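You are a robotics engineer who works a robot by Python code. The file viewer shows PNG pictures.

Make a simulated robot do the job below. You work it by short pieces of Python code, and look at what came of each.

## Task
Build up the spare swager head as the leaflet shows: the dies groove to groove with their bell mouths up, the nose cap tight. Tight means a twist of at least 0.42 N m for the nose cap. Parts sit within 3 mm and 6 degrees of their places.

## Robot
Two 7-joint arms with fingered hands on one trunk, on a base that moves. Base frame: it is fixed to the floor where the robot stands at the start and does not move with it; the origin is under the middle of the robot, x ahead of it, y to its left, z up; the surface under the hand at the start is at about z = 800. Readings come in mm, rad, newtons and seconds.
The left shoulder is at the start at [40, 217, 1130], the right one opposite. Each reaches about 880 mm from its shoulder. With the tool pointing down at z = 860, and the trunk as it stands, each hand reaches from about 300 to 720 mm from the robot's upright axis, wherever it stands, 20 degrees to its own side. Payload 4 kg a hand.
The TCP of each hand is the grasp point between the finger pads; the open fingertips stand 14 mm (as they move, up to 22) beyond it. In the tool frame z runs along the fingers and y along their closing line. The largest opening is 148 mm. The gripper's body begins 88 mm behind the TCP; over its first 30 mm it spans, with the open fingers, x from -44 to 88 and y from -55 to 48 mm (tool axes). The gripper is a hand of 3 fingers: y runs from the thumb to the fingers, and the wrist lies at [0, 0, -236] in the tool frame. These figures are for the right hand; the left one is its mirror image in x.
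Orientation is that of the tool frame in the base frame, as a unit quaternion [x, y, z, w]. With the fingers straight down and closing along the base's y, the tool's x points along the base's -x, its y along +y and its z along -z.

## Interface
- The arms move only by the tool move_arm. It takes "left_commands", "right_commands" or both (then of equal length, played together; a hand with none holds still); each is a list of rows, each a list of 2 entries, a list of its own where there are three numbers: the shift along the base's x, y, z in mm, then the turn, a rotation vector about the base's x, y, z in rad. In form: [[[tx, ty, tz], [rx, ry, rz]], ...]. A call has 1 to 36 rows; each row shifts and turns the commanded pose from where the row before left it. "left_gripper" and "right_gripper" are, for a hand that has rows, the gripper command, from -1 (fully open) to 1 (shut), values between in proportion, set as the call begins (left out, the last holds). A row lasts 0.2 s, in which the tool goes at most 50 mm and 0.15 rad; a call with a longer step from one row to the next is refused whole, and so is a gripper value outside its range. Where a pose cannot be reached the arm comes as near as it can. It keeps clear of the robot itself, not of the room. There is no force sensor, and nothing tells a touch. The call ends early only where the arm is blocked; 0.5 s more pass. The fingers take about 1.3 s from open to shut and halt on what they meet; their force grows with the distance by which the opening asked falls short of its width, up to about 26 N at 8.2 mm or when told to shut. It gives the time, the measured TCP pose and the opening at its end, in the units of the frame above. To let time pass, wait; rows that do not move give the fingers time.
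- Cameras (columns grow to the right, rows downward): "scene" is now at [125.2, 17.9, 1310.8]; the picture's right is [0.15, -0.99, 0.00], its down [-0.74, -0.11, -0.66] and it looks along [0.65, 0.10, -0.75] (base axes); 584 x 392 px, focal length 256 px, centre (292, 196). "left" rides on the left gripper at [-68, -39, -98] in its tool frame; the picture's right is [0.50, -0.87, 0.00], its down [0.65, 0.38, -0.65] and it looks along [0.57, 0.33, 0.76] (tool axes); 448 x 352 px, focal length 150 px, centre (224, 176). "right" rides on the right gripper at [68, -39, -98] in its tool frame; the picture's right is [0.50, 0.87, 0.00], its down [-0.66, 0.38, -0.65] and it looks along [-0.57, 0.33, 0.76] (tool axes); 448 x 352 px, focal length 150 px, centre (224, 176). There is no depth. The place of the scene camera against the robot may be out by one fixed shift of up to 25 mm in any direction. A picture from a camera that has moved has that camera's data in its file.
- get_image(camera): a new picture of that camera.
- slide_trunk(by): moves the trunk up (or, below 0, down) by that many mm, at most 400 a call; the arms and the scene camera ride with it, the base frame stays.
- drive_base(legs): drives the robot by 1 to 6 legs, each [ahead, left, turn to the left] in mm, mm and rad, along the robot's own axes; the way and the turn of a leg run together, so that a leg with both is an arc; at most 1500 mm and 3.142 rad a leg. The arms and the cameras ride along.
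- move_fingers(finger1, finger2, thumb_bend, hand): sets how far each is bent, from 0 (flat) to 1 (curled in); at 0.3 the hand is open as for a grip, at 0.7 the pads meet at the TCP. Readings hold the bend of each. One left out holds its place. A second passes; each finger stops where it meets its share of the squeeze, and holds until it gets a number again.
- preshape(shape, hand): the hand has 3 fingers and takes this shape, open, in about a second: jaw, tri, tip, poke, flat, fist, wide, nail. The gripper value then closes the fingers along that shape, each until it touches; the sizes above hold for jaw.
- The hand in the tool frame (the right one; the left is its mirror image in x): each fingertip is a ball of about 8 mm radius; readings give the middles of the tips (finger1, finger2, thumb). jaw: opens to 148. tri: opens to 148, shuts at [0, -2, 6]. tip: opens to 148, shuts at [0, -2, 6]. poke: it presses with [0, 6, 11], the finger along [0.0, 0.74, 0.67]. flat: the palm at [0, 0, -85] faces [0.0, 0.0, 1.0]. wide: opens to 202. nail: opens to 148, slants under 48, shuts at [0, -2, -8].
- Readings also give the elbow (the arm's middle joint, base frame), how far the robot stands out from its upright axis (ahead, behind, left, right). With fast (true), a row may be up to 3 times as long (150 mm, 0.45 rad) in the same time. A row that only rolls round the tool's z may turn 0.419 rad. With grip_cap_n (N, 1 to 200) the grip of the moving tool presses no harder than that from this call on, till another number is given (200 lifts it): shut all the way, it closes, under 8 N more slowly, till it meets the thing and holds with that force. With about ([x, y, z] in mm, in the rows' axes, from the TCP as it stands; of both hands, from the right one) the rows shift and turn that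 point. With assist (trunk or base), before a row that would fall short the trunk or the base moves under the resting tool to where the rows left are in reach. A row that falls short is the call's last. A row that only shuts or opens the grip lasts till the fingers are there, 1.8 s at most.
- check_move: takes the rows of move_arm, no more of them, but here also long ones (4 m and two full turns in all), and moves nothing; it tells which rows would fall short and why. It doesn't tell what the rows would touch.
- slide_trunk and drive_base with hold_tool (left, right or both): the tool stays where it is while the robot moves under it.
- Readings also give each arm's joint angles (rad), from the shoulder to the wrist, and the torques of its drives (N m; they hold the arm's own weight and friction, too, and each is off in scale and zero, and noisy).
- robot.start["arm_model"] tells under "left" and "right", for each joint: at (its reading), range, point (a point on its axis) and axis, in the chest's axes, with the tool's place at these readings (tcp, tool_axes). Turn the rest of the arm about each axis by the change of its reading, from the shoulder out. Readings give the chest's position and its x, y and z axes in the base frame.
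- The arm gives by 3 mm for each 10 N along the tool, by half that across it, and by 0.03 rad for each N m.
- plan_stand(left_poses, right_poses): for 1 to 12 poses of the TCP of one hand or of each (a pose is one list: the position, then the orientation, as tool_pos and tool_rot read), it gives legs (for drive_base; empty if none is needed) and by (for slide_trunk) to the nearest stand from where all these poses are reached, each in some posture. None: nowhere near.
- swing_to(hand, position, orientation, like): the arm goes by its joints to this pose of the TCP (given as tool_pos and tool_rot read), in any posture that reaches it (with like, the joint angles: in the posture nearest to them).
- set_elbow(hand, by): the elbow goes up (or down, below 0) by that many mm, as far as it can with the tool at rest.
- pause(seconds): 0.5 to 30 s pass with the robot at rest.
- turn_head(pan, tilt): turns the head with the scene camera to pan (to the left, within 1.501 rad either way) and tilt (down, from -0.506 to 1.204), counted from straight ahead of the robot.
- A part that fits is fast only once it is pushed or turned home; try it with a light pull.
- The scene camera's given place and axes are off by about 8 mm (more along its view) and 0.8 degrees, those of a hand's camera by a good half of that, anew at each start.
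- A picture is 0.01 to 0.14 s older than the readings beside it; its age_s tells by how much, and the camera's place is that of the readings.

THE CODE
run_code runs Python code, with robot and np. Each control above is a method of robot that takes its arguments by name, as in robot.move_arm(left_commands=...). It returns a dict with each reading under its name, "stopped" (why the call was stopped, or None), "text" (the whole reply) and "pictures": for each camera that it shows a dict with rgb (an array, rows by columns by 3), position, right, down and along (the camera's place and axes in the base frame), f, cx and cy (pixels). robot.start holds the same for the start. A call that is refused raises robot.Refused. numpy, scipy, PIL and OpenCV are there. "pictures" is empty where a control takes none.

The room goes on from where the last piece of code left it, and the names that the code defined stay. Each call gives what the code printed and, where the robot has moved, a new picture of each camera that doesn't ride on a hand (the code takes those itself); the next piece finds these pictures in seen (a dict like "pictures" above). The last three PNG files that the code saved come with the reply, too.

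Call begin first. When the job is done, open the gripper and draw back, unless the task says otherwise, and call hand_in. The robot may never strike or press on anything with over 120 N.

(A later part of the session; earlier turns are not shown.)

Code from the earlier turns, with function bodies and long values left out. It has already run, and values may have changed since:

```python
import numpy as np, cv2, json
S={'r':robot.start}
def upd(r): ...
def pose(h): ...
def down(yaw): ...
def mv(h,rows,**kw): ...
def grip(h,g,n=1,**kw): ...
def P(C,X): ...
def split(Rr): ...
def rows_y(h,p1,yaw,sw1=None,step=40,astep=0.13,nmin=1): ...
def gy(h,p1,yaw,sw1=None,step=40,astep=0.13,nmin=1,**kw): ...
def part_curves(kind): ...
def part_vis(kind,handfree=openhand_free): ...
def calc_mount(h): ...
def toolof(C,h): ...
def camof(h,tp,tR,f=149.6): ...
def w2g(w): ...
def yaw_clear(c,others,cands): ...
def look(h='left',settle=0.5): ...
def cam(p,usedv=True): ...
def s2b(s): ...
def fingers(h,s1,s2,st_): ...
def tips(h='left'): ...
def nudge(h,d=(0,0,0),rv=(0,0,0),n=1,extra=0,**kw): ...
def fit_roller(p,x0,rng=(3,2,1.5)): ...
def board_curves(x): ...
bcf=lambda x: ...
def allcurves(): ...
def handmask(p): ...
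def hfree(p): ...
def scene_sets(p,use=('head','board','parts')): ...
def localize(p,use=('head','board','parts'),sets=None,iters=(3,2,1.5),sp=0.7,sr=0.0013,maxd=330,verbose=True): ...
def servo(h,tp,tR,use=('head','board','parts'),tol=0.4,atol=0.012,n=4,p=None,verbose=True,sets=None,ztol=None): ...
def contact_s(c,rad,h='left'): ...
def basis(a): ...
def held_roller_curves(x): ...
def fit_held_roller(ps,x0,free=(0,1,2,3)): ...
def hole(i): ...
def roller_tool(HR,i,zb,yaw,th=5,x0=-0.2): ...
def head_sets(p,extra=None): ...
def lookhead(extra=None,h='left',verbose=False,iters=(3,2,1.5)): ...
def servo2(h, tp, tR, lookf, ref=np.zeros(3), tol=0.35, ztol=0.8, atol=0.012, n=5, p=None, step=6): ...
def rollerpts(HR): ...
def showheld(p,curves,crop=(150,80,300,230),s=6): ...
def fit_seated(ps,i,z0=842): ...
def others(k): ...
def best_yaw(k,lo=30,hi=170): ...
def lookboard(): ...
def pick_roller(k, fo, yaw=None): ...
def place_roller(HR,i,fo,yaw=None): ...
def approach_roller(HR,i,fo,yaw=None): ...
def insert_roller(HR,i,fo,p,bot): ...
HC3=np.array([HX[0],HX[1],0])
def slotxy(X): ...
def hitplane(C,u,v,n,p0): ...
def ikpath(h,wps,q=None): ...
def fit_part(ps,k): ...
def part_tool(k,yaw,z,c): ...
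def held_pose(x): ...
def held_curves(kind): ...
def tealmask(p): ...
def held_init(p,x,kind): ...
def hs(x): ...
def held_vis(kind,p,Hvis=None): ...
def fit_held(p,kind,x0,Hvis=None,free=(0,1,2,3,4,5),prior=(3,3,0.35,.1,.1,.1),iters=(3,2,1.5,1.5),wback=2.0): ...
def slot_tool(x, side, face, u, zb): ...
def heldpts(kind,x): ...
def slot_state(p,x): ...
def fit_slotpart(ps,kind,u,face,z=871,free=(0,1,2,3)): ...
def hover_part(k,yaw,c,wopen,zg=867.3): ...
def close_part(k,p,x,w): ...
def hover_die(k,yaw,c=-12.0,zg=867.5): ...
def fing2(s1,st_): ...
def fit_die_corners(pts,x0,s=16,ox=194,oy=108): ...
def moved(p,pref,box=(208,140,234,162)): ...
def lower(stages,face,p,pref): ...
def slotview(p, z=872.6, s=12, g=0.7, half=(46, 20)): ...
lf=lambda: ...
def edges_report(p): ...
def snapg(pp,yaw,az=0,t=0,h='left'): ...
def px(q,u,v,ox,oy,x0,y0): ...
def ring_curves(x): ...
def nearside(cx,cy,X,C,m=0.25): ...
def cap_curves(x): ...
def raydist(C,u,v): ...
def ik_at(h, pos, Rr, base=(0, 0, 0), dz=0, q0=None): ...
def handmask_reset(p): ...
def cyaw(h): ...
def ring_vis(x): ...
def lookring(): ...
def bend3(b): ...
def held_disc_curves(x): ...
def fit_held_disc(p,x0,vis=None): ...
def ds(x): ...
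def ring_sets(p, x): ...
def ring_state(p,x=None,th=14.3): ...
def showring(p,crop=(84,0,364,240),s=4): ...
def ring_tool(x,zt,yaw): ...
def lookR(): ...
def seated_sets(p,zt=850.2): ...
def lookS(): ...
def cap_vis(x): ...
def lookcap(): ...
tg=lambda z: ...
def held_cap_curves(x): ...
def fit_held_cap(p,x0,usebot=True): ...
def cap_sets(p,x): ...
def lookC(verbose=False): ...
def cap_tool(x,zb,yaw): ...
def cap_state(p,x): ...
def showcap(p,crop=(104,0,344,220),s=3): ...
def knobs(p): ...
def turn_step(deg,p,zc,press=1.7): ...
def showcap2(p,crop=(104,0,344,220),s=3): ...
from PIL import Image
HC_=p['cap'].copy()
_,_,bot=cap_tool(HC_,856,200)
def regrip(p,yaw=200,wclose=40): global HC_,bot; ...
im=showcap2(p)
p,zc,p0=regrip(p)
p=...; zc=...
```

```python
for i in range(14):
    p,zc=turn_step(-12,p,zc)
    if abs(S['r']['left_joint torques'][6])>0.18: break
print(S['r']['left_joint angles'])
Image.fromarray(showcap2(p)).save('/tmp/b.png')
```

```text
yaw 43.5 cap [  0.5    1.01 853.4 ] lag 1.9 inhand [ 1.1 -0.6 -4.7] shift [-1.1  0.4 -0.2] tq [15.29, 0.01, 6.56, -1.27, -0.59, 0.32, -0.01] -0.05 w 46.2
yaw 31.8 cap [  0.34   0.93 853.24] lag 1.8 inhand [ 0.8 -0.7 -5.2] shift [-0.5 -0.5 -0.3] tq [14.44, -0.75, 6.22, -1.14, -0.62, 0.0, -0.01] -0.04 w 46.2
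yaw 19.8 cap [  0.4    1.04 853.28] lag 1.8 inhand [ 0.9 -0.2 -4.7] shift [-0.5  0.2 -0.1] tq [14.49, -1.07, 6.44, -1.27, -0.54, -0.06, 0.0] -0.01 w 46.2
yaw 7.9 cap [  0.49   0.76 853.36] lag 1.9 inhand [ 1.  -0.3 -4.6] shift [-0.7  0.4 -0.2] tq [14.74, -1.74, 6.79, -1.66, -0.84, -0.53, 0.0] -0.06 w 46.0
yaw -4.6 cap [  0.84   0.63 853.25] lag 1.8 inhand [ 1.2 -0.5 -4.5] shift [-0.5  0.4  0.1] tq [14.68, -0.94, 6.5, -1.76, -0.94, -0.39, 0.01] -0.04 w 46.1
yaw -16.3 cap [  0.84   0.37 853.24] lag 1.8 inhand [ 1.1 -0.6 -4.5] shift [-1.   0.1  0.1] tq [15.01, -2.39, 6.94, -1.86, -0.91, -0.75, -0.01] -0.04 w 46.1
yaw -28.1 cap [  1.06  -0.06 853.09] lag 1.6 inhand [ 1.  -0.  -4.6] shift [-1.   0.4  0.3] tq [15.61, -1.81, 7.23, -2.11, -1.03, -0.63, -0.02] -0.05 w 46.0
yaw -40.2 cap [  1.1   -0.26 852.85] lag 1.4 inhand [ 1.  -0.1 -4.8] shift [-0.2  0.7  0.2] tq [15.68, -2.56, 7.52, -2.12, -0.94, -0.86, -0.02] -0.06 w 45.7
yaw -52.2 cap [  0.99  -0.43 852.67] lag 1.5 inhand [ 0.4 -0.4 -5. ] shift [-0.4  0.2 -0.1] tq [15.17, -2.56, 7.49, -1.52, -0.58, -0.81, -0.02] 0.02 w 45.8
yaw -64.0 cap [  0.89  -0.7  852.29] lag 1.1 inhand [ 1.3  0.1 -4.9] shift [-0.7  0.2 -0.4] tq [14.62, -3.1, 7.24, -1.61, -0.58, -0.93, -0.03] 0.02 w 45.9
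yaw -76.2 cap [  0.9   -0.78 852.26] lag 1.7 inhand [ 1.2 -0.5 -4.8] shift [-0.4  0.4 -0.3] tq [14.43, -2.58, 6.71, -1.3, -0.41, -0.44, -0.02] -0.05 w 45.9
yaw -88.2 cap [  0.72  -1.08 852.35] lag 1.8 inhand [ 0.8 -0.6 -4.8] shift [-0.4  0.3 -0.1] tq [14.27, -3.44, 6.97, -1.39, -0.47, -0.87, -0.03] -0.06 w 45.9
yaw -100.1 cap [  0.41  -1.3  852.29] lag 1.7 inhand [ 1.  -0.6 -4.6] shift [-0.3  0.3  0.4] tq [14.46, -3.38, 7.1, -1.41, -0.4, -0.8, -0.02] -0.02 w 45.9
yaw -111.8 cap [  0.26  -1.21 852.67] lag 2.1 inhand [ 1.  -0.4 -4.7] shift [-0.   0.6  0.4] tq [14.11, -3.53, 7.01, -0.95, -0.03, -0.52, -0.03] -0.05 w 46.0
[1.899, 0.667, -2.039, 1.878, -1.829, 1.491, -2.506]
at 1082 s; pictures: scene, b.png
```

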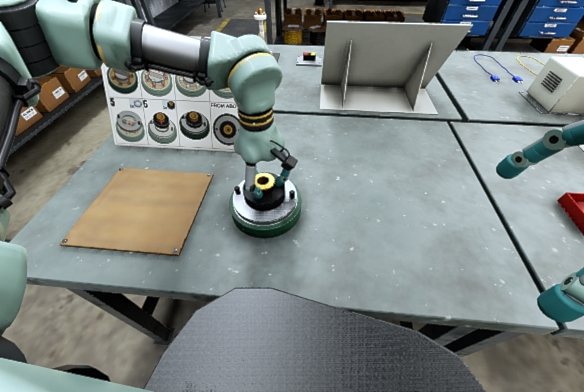

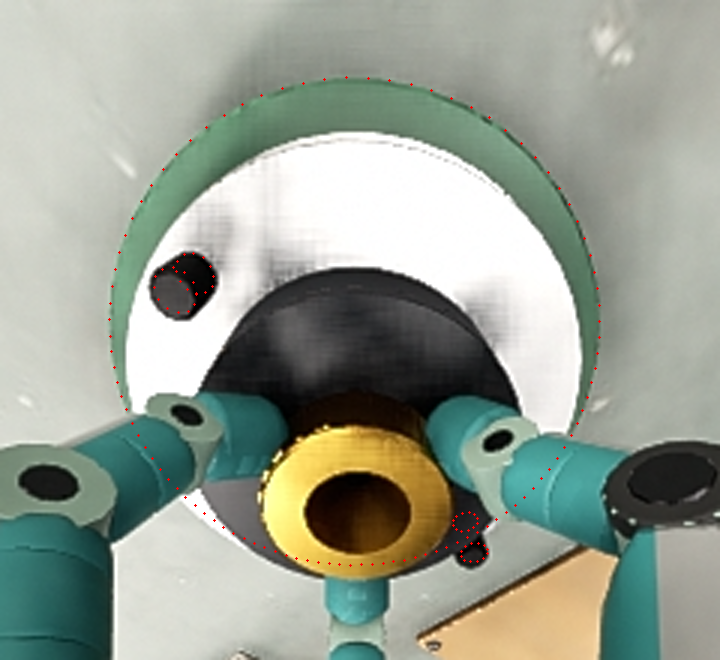

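```python
p,zc,p0=regrip(p)
for i in range(14):
    p,zc=turn_step(-10,p,zc)
    if abs(S['r']['left_joint torques'][6])>0.15: break
print(S['r']['left_joint angles'])
Image.fromarray(showcap2(p)).save('/tmp/b.png')
```

```text
err [ 1.78 -0.19  0.57] [-2.9  0.5  2.6]
  err [-0.25  0.11  0.17] [-3.4  0.7  2.4]
open: bottom [ -0.22  -0.75 852.57] tilt [0.19 0.09] | in hand centre [ 0.45  0.38 -3.07] tilt(deg) [ 0.4 -0.1]
shut: bottom [ -0.06  -0.73 852.86] tilt [ 0.47 -0.21] | in hand centre [ 0.12  0.29 -3.85] tilt(deg) [0.43 0.29] 45.7
yaw 190.1 cap [ -0.48  -0.22 852.86] lag 1.0 inhand [ 0.4  0.3 -3.9] shift [ 0.2 -0.1 -0. ] tq [17.73, -0.37, 9.41, -0.02, -0.33, -0.3, 0.0] -0.05 w 45.7
yaw 180.0 cap [ -0.4   -0.5  852.46] lag 1.3 inhand [ 0.7  0.4 -3.8] shift [0.1 0.  0.3] tq [16.45, -0.36, 8.43, 0.25, -0.14, -0.2, 0.03] -0.05 w 45.7
yaw 170.0 cap [ -0.72  -0.19 852.03] lag 1.3 inhand [ 0.7  0.2 -4.2] shift [ 0.4 -0.3  0.4] tq [14.55, -1.29, 7.41, 0.75, 0.49, 0.14, 0.0] -0.06 w 45.8
yaw 160.0 cap [ -0.67  -0.24 852.13] lag 1.8 inhand [ 0.6  0.2 -4.2] shift [-0.3  0.2 -0.5] tq [14.67, -0.86, 7.45, 0.13, 0.03, -0.11, 0.01] -0.05 w 45.8
yaw 150.0 cap [ -0.39  -0.14 851.98] lag 1.7 inhand [ 0.6  0.3 -4.1] shift [-0.3  0.5 -0.5] tq [14.54, 0.3, 6.84, 0.12, 0.09, 0.44, 0.02] -0.06 w 45.7
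yaw 140.0 cap [ -0.47   0.34 851.77] lag 1.4 inhand [ 0.8  0.2 -4.1] shift [-0.6  0.3 -0.3] tq [13.97, -1.25, 6.64, 0.66, 0.46, 0.14, -0.02] 0.04 w 45.8
yaw 130.1 cap [  0.04   0.55 850.98] lag 0.6 inhand [ 0.7  0.1 -4.2] shift [-0.9  0.4 -0.6] tq [13.48, -1.65, 6.54, 0.58, 0.47, 0.11, -0.02] -0.06 w 46.1
yaw 120.0 cap [ -0.45   0.36 851.4 ] lag 2.1 inhand [ 0.7  0.1 -4.4] shift [-0.8 -0.4 -0.1] tq [12.85, -0.89, 5.77, 0.43, 0.41, 0.36, -0.02] -0.05 w 46.1
yaw 110.0 cap [ -0.42   0.11 851.32] lag 1.6 inhand [ 0.7  0.3 -4.2] shift [-1. -0.  0.] tq [13.93, -0.49, 6.24, -0.11, -0.05, 0.22, -0.03] -0.04 w 46.1
yaw 100.0 cap [ -0.4    0.41 851.44] lag 1.7 inhand [ 0.7  0.4 -4.2] shift [-1.   0.  -0.7] tq [14.13, -0.68, 6.38, 0.06, -0.06, 0.17, 0.04] -0.05 w 46.1
yaw 90.2 cap [ -0.41   0.19 851.16] lag 1.5 inhand [ 0.6  0.4 -4.3] shift [-1.2  0.9 -0.3] tq [13.64, -2.12, 6.45, 0.56, 0.34, 0.22, 0.03] -0.05 w 46.1
yaw 80.2 cap [ -0.49   0.36 851.05] lag 1.4 inhand [ 0.3 -0.  -4.4] shift [-1.3  0.3 -0.4] tq [13.62, -1.83, 6.52, 0.47, 0.46, 0.15, -0.02] -0.04 w 46.1
yaw 70.2 cap [ -0.53   0.33 851.12] lag 1.8 inhand [ 0.2 -0.  -4.4] shift [-1.3  1.1 -0.7] tq [13.88, -2.07, 6.69, 0.39, 0.35, 0.03, -0.02] -0.05 w 46.1
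yaw 60.0 cap [ -0.41   0.72 850.95] lag 1.6 inhand [ 0.2 -0.1 -4.9] shift [-0.7  0.9 -0.6] tq [13.71, -0.98, 6.25, -0.21, 0.01, 0.11, 0.02] -0.01 w 44.1
[1.696, 0.726, -1.752, 1.883, -2.044, 1.74, 0.412]
at 1120 s; pictures: scene, b.png
```

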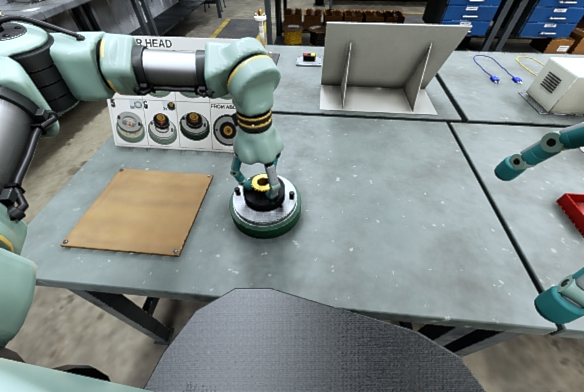

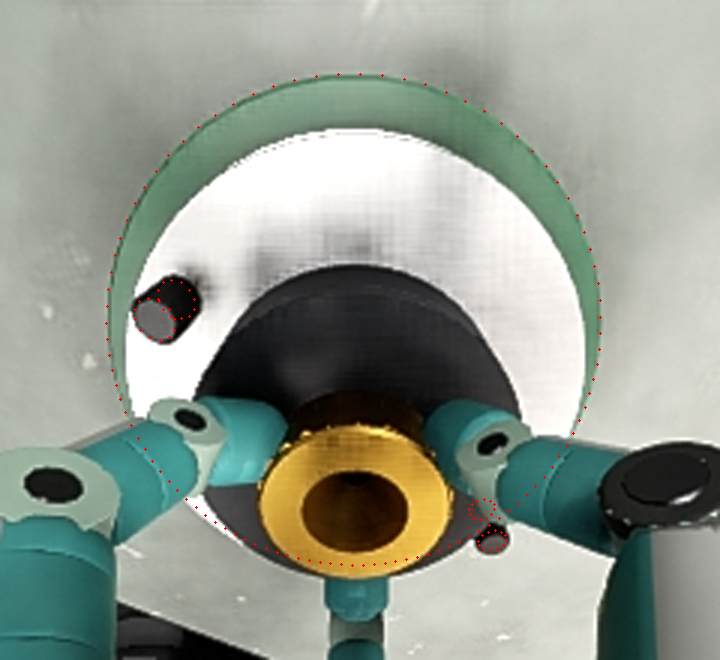

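```python
print(S['r']['left_fingertips'],S['r']['left_bend'])
for i in range(6):
    p,zc=turn_step(-6,p,zc)
    print('   ',S['r']['left_fingertips'])
    if abs(S['r']['left_joint torques'][6])>0.15: break
Image.fromarray(showcap2(p)).save('/tmp/b.png')
```

```text
[[-24.1, 13.5, 5.7], [24.3, 12.2, 4.5], [-0.1, -27.9, 5.4]] [0.6, 0.6, 0.58]
yaw 54.3 cap [ -0.24   0.51 850.99] lag 1.6 inhand [ 0.5 -0.  -4.7] shift [-1.   1.1 -0.3] tq [14.07, -1.23, 6.51, -0.33, -0.19, 0.01, -0.08] -0.16 w 44.1
    [[-24.1, 14.0, 4.1], [23.5, 13.3, 4.6], [-0.1, -27.9, 5.4]]
yaw 48.4 cap [ -0.55   0.66 850.97] lag 1.6 inhand [ 0.2 -0.  -4.8] shift [-1.9  0.6 -0. ] tq [14.16, -2.1, 6.57, -0.12, 0.02, -0.11, -0.12] -0.18 w 44.1
    [[-24.1, 14.0, 4.1], [24.6, 13.6, 5.1], [-0.1, -27.9, 5.4]]
yaw 42.5 cap [ -0.34   0.76 851.24] lag 1.9 inhand [ 0.2 -0.1 -4.9] shift [-1.1  0.4 -0.1] tq [13.79, -1.2, 6.19, -0.12, -0.03, 0.1, -0.18] -0.2 w 44.1
    [[-24.1, 14.0, 4.1], [23.9, 12.7, 5.9], [-0.1, -27.9, 5.4]]
at 1125 s; pictures: scene, b.png
```

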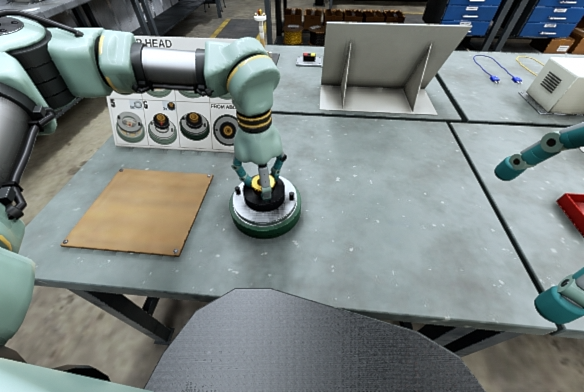

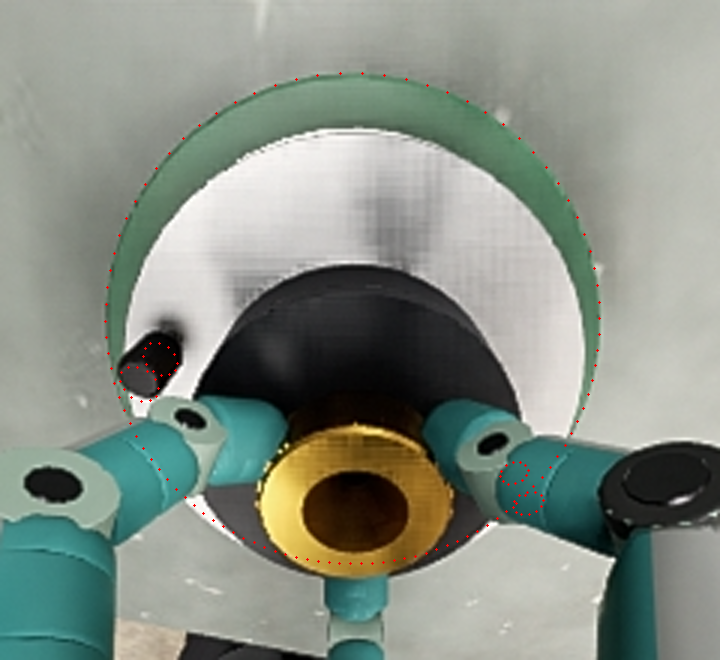

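```python
ims=[]
for i in range(2):
    p,zc=turn_step(-6,p,zc)
    print('   ',S['r']['left_fingertips'])
    ims.append(showcap2(p))
Image.fromarray(np.hstack(ims)).save('/tmp/b.png')
```

```text
yaw 36.6 cap [ -0.07   0.53 851.06] lag 1.7 inhand [ 0.6  0.3 -4.8] shift [-1.   0.2 -0. ] tq [14.38, -1.5, 6.48, -0.71, -0.49, -0.18, -0.26] -0.28 w 44.2
    [[-23.0, 14.1, 4.8], [24.4, 12.4, 4.7], [-0.1, -27.9, 5.4]]
yaw 30.7 cap [ -0.03   0.52 851.13] lag 1.8 inhand [ 0.3 -0.  -4.9] shift [-0.9  0.4 -0.2] tq [14.24, -1.3, 6.33, -0.22, -0.22, -0.01, -0.35] -0.39 w 44.2
    [[-23.0, 14.1, 4.8], [24.9, 12.9, 4.6], [-0.1, -27.9, 5.4]]
at 1127 s; pictures: scene, b.png
```

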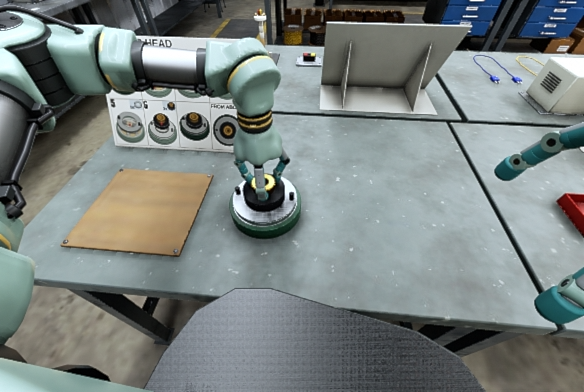

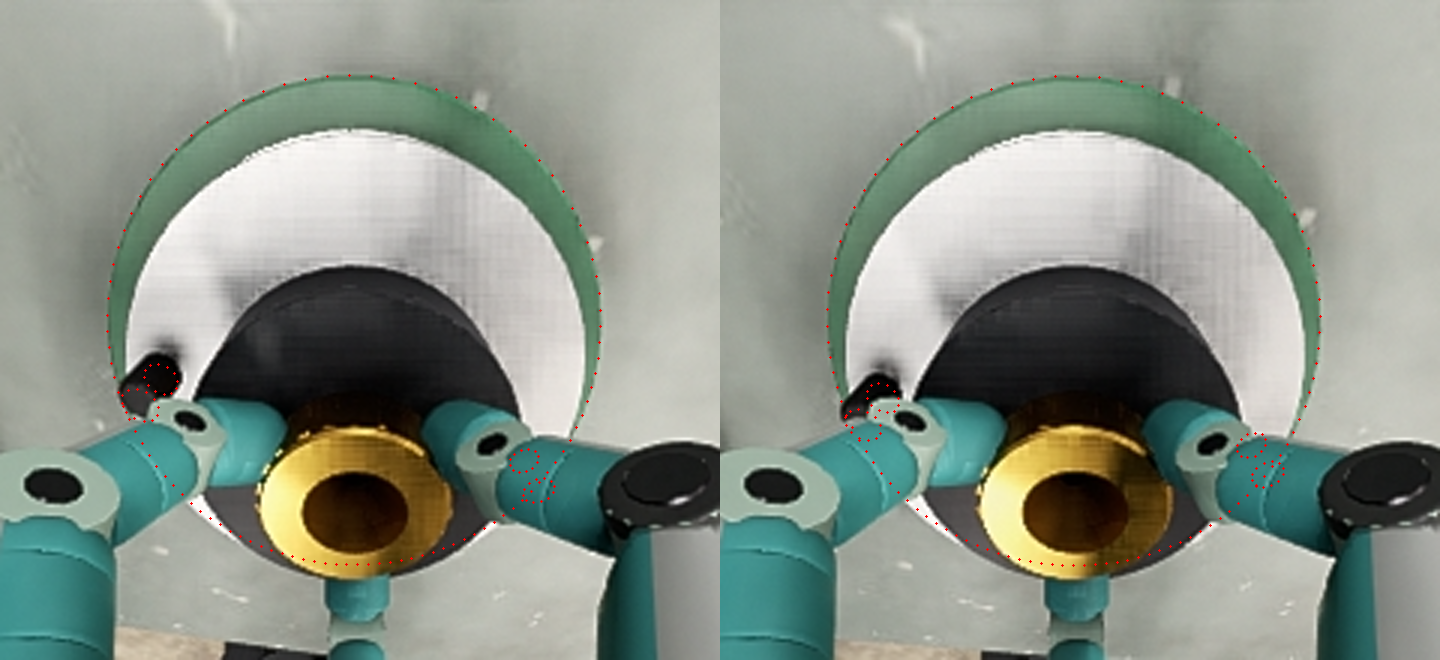

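```python
def scrop(s=6):
    q=robot.get_image(camera='scene')
    q=q['pictures']['scene'] if 'pictures' in q else q
    return np.array(Image.fromarray(q['rgb'][160:250,220:310]).resize((90*s,90*s),Image.LANCZOS))
ims=[scrop(5)]
for i in range(2):
    p,zc=turn_step(-5,p,zc)
    print('   ',S['r']['left_fingertips'])
    ims.append(scrop(5))
Image.fromarray(np.hstack(ims)).save('/tmp/b.png')
Image.fromarray(showcap2(p)).save('/tmp/a.png')
```

```text
yaw 25.8 cap [  0.08   0.49 850.96] lag 1.6 inhand [ 0.6 -0.  -4.9] shift [-1.1  0.4  0.1] tq [14.22, -1.64, 6.28, -0.04, -0.16, 0.03, -0.45] -0.45 w 44.2
    [[-23.5, 13.3, 4.2], [23.9, 13.4, 4.6], [-0.1, -27.9, 5.4]]
yaw 21.0 cap [  0.01   0.53 850.93] lag 1.6 inhand [ 0.5  0.  -4.8] shift [-1.5 -0.1 -0.2] tq [14.03, -2.7, 6.58, 0.09, -0.05, -0.31, -0.51] -0.52 w 44.2
    [[-24.0, 14.1, 4.7], [23.9, 13.4, 4.6], [-0.1, -27.9, 5.4]]
at 1130 s; pictures: scene, b.png, a.png
```

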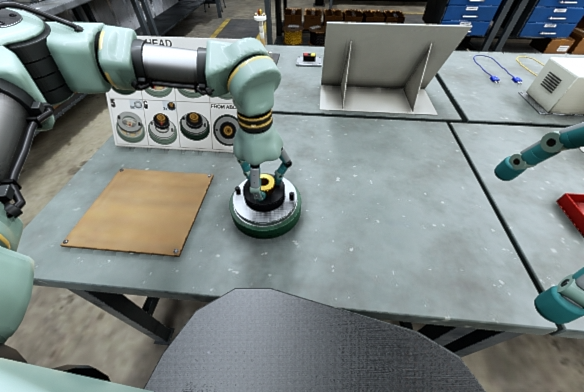

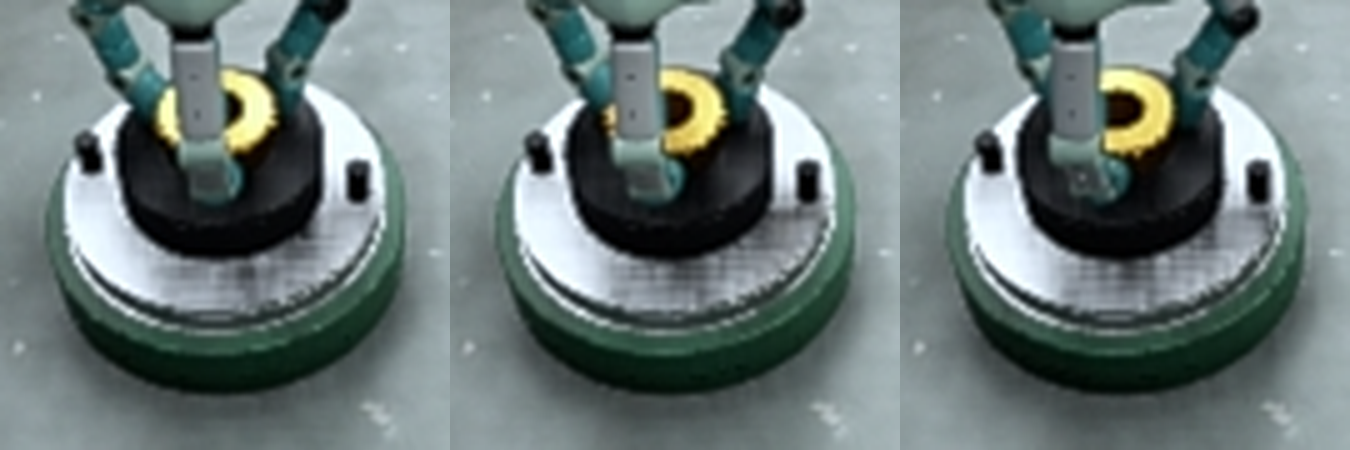

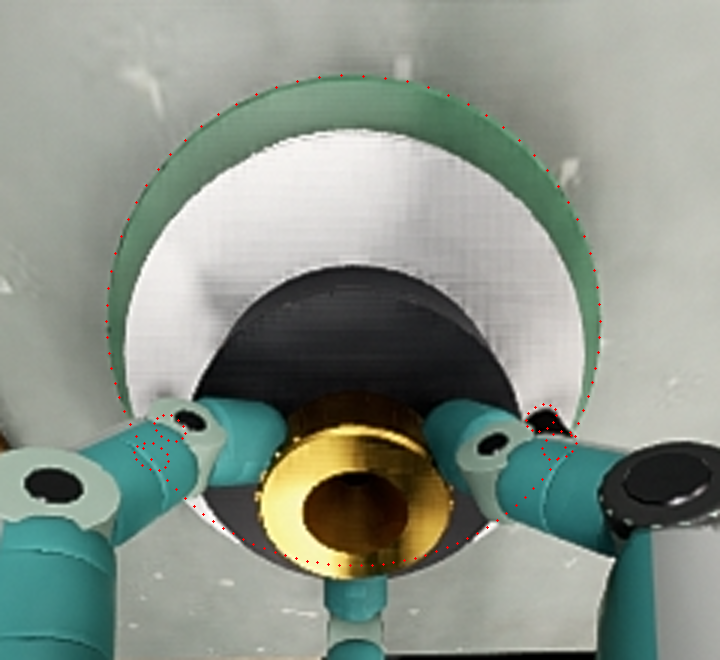

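```python
ims=[scrop(4)]
for i in range(3):
    p,zc=turn_step(-5,p,zc)
    print('   ',S['r']['left_fingertips'])
    ims.append(scrop(4))
    if abs(S['r']['left_joint torques'][6])>0.68: break
Image.fromarray(np.hstack(ims)).save('/tmp/b.png')
Image.fromarray(showcap2(p)).save('/tmp/a.png')
```

```text
yaw 16.2 cap [  0.25   0.52 851.08] lag 1.7 inhand [ 0.7 -0.1 -4.7] shift [-1.2 -0.3 -0.2] tq [14.72, -1.04, 6.83, -0.13, -0.21, 0.06, -0.56] -0.59 w 44.5
    [[-23.1, 13.7, 5.0], [24.2, 13.3, 4.7], [-0.1, -27.9, 5.4]]
yaw 11.1 cap [  0.6    0.2  851.19] lag 1.8 inhand [ 1.  -0.3 -4.6] shift [-1.4  0.4 -0.5] tq [14.26, -1.49, 6.33, -0.15, -0.32, -0.12, -0.63] -0.69 w 44.5
    [[-23.1, 13.7, 5.0], [25.2, 12.6, 5.2], [-0.2, -28.7, 4.6]]
yaw 6.4 cap [  0.49   0.03 850.98] lag 1.6 inhand [ 1.3 -0.1 -4.5] shift [-0.7  0.8  0.1] tq [15.09, -2.51, 7.31, -0.08, -0.3, -0.36, -0.71] -0.76 w 44.5
    [[-25.2, 12.9, 4.6], [25.2, 12.6, 5.2], [0.1, -28.1, 5.1]]
at 1134 s; pictures: scene, b.png, a.png
```

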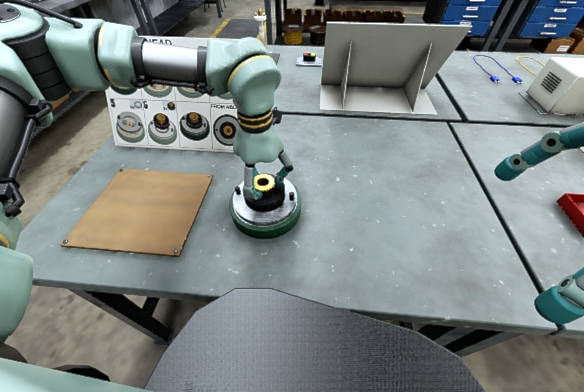

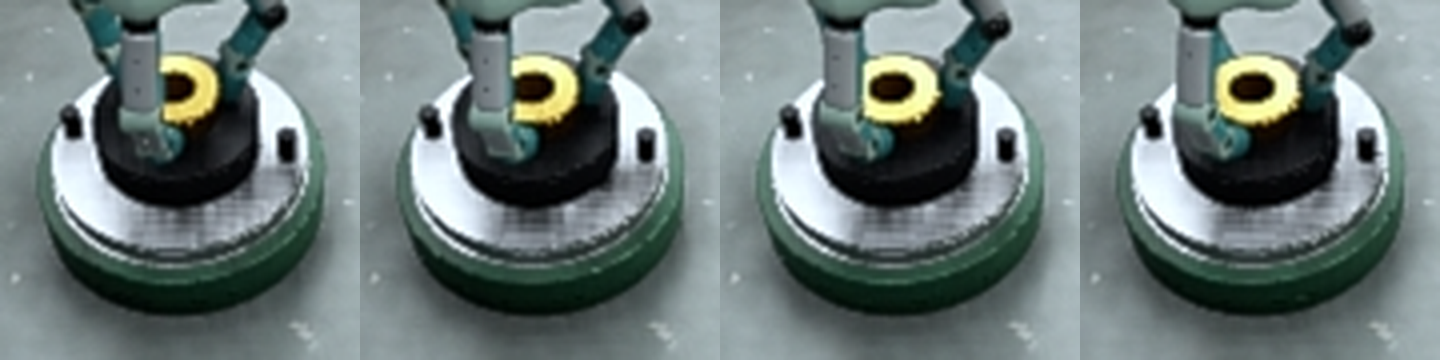

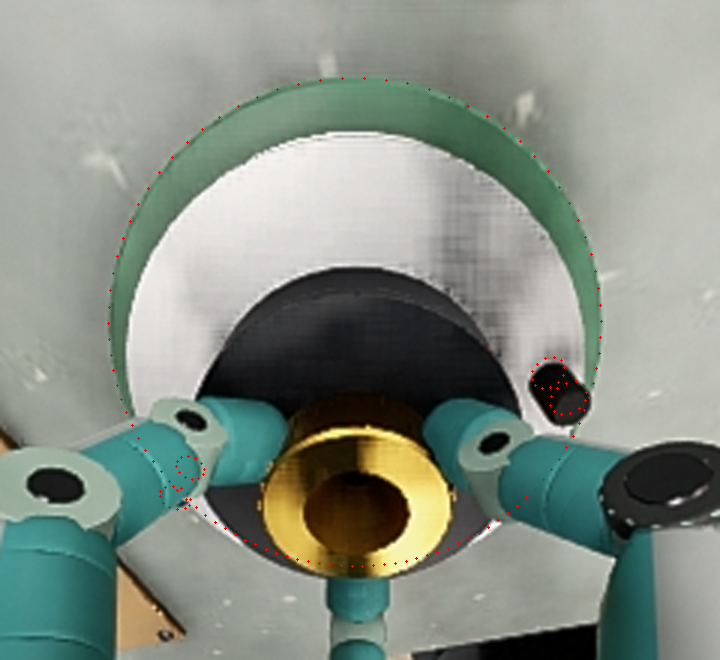

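```python
nudge('left',[0,0,2.0],[0,0,np.radians(0.7)],n=2)
print(S['r']['left_joint torques'],cyaw('left'))
grip('left',w2g(72),2)
print(S['r']['left_fingertips'],S['r']['left_joint torques'])
nudge('left',[0,0,20],n=3)
nudge('left',[0,0,50],n=3)
grip('left',-1,2)
p=look()
Image.fromarray(p['rgb']).resize((1344,1056),Image.LANCZOS).save('/tmp/a.png')
print(pose('left')[0],cyaw('left'))
```

```text
[15.99, -1.41, 7.31, -0.38, -0.2, -0.03, -0.65] 6.423251553414965
[[-38.4, 21.3, 4.7], [38.6, 20.9, 6.1], [0.0, -44.1, 6.3]] [15.4, -2.07, 7.48, -0.69, -0.08, -0.03, 0.06]
[500.7  35.4 965.4] 5.730531448675364
at 1140 s; pictures: scene, a.png
```

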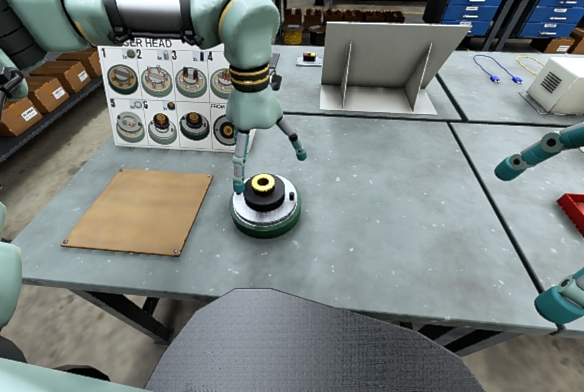

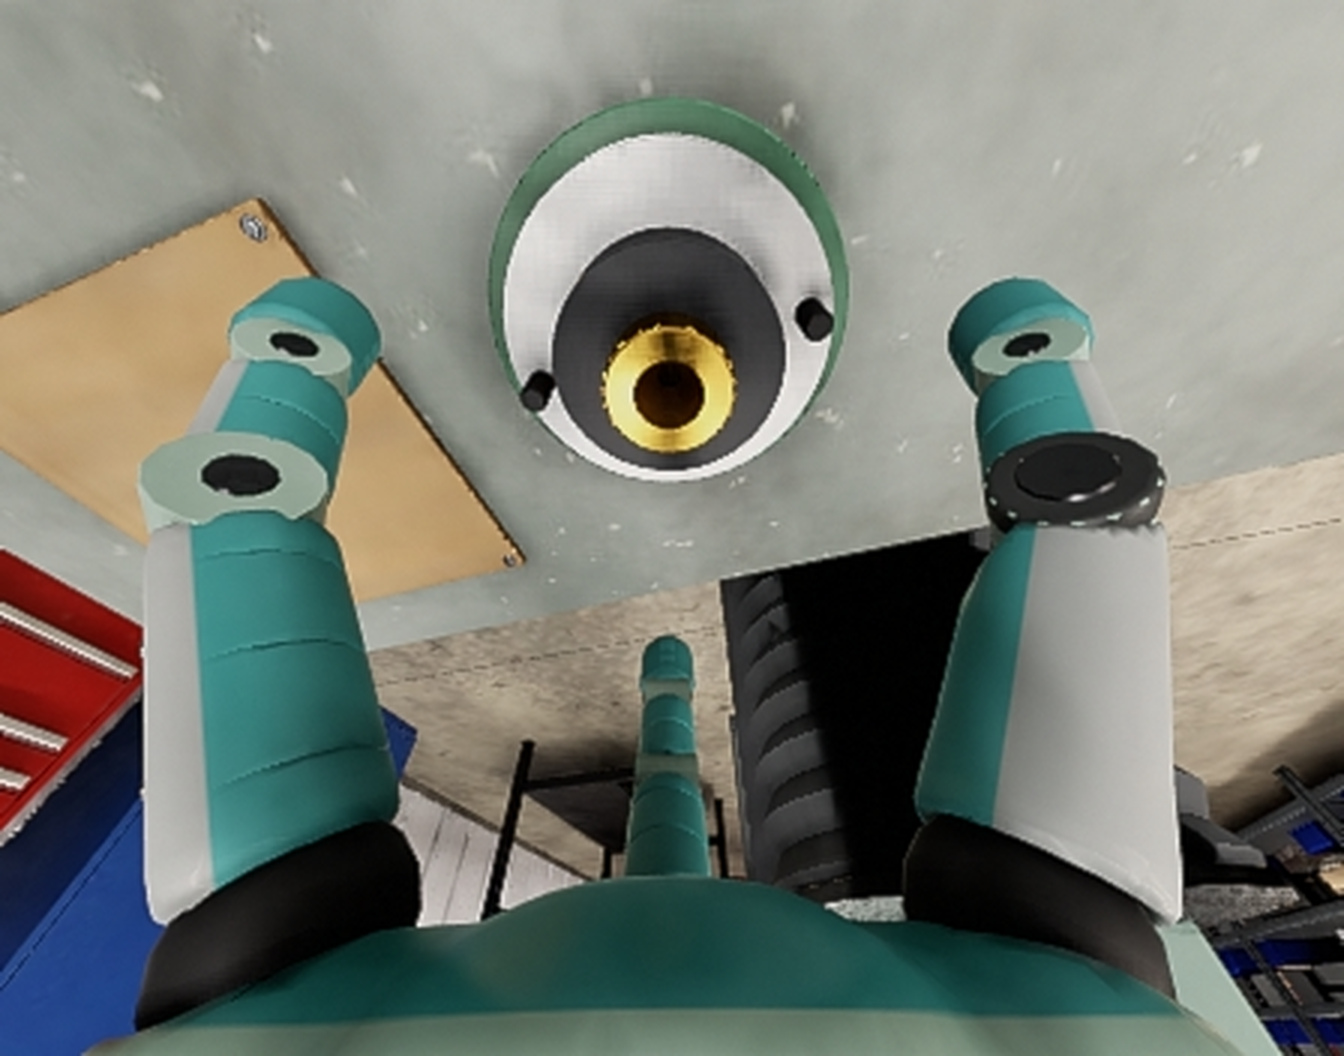

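```python
Rt=down(6); off=Rt.apply([-68,-39,-98]); print(off)
tgt=np.array([HC3[0]-off[0],HC3[1]-off[1],965])
gy('left',tgt,6,step=25)
gy('left',[tgt[0],tgt[1],935],6,step=15)
p=look()
uv=P(p['C'],np.array([[HC3[0],HC3[1],872.6]]))[0]; print(uv,p['C']['c'])
u,v=int(round(uv[0])),int(round(uv[1]))
c=p['rgb'][max(v-30,0):v+30,u-30:u+30].astype(float)
c=(255*(c/255)**0.5).astype(np.uint8)
Image.fromarray(c).resize((c.shape[1]*12,c.shape[0]*12),Image.LANCZOS).save('/tmp/b.png')
Image.fromarray(p['rgb']).resize((896,704),Image.LANCZOS).save('/tmp/a.png')
```

```text
[ 71.70409895 -31.67841842  98.        ]
[219.71654287  34.87395719] [ 492.02925634   35.25242245 1030.81747896]
at 1143 s; pictures: scene, b.png, a.png
```

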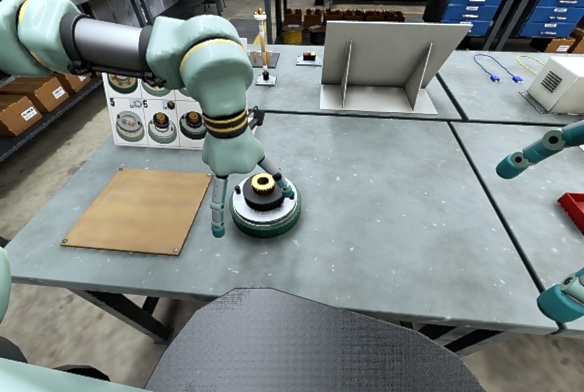

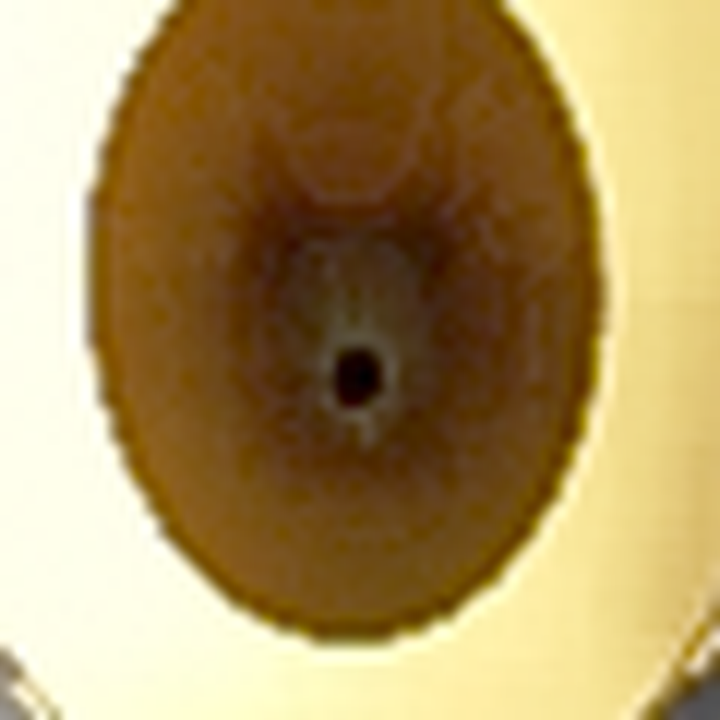

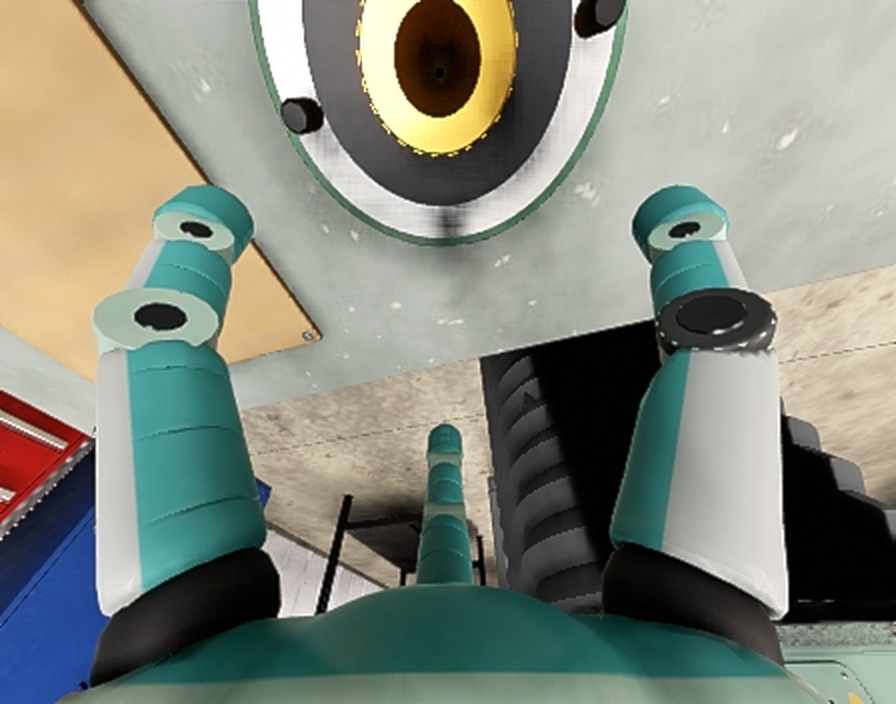

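```python
gy('left',[pose('left')[0][0],pose('left')[0][1],1020],6,step=30)
rows=rows_y('left',[370,230,1040],6,step=35)
print(robot.check_move(left_commands=rows)['text'][:600])
```

```text
every row is in reach
left fingertips at the last pose, as now bent (base frame): [[438.0, 280.0, 1032.0], [296.0, 264.0, 1032.0], [380.0, 150.0, 1032.0]]
at 1144 s; pictures: scene
```

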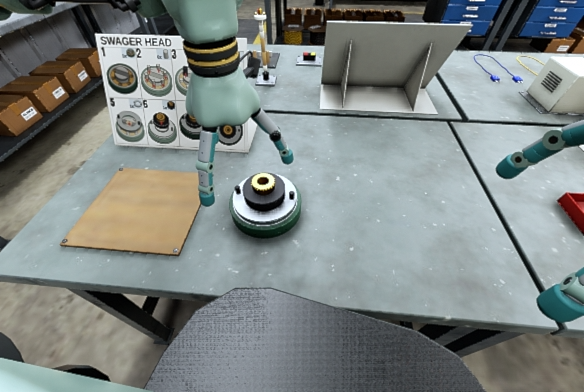

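```python
mv('left',rows)
upd(robot.pause(seconds=1.5))
q=robot.get_image(camera='scene'); q=q['pictures']['scene'] if 'pictures' in q else q
Image.fromarray(q['rgb'][20:270,50:350]).resize((1200,1000),Image.LANCZOS).save('/tmp/a.png')
print(pose('left')[0],pose('right')[0],S['r']['left_gripper_width'],S['r']['right_gripper_width'])
```

```text
[ 371.4  229.7 1037.1] [ 213.9 -264.1 1113.5] 147.9 147.9
at 1147 s; pictures: scene, a.png
```

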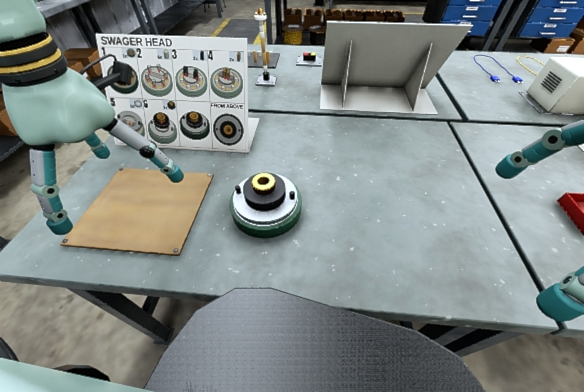

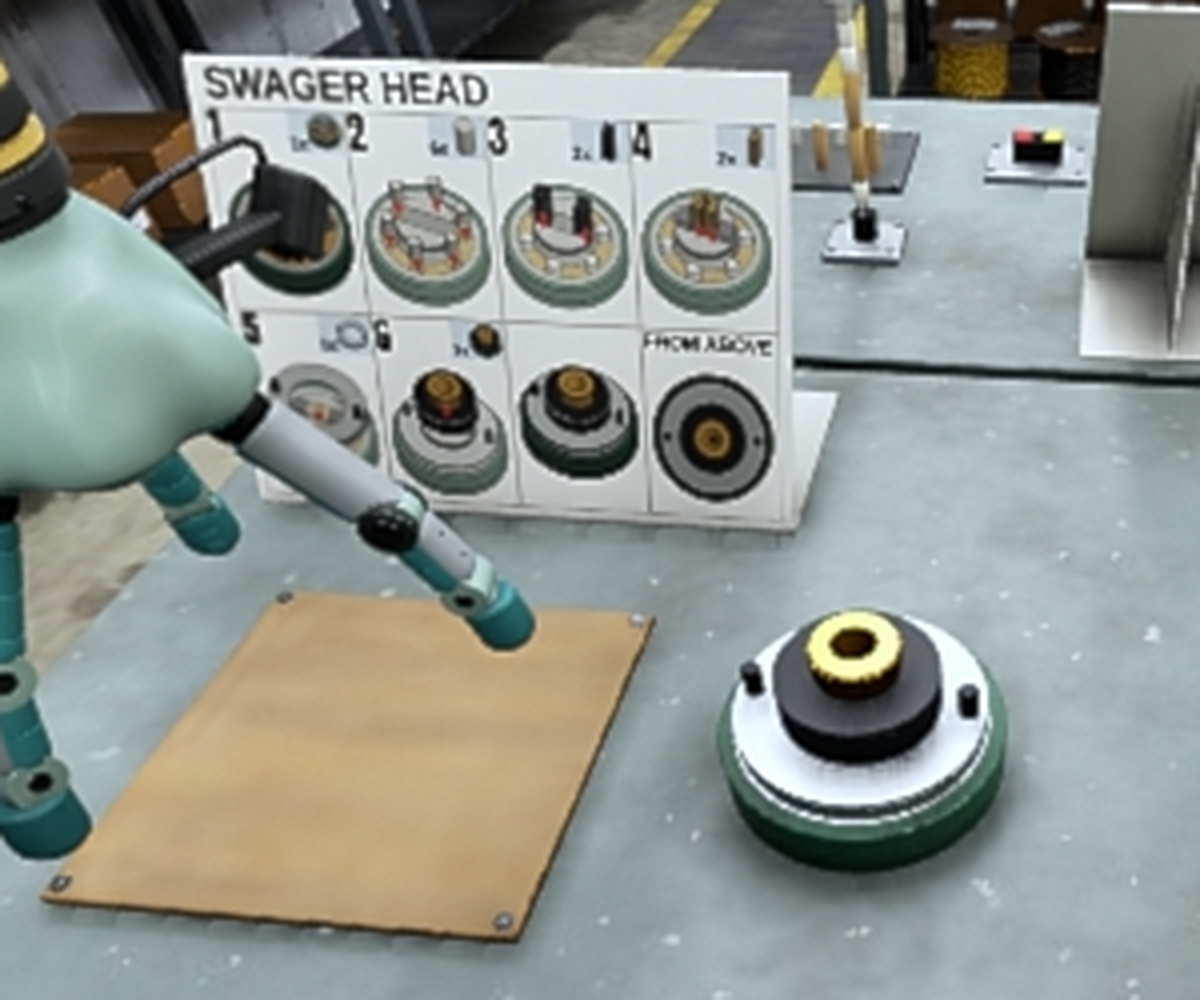

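Request:
hand_in()

```text
Handed in.
```

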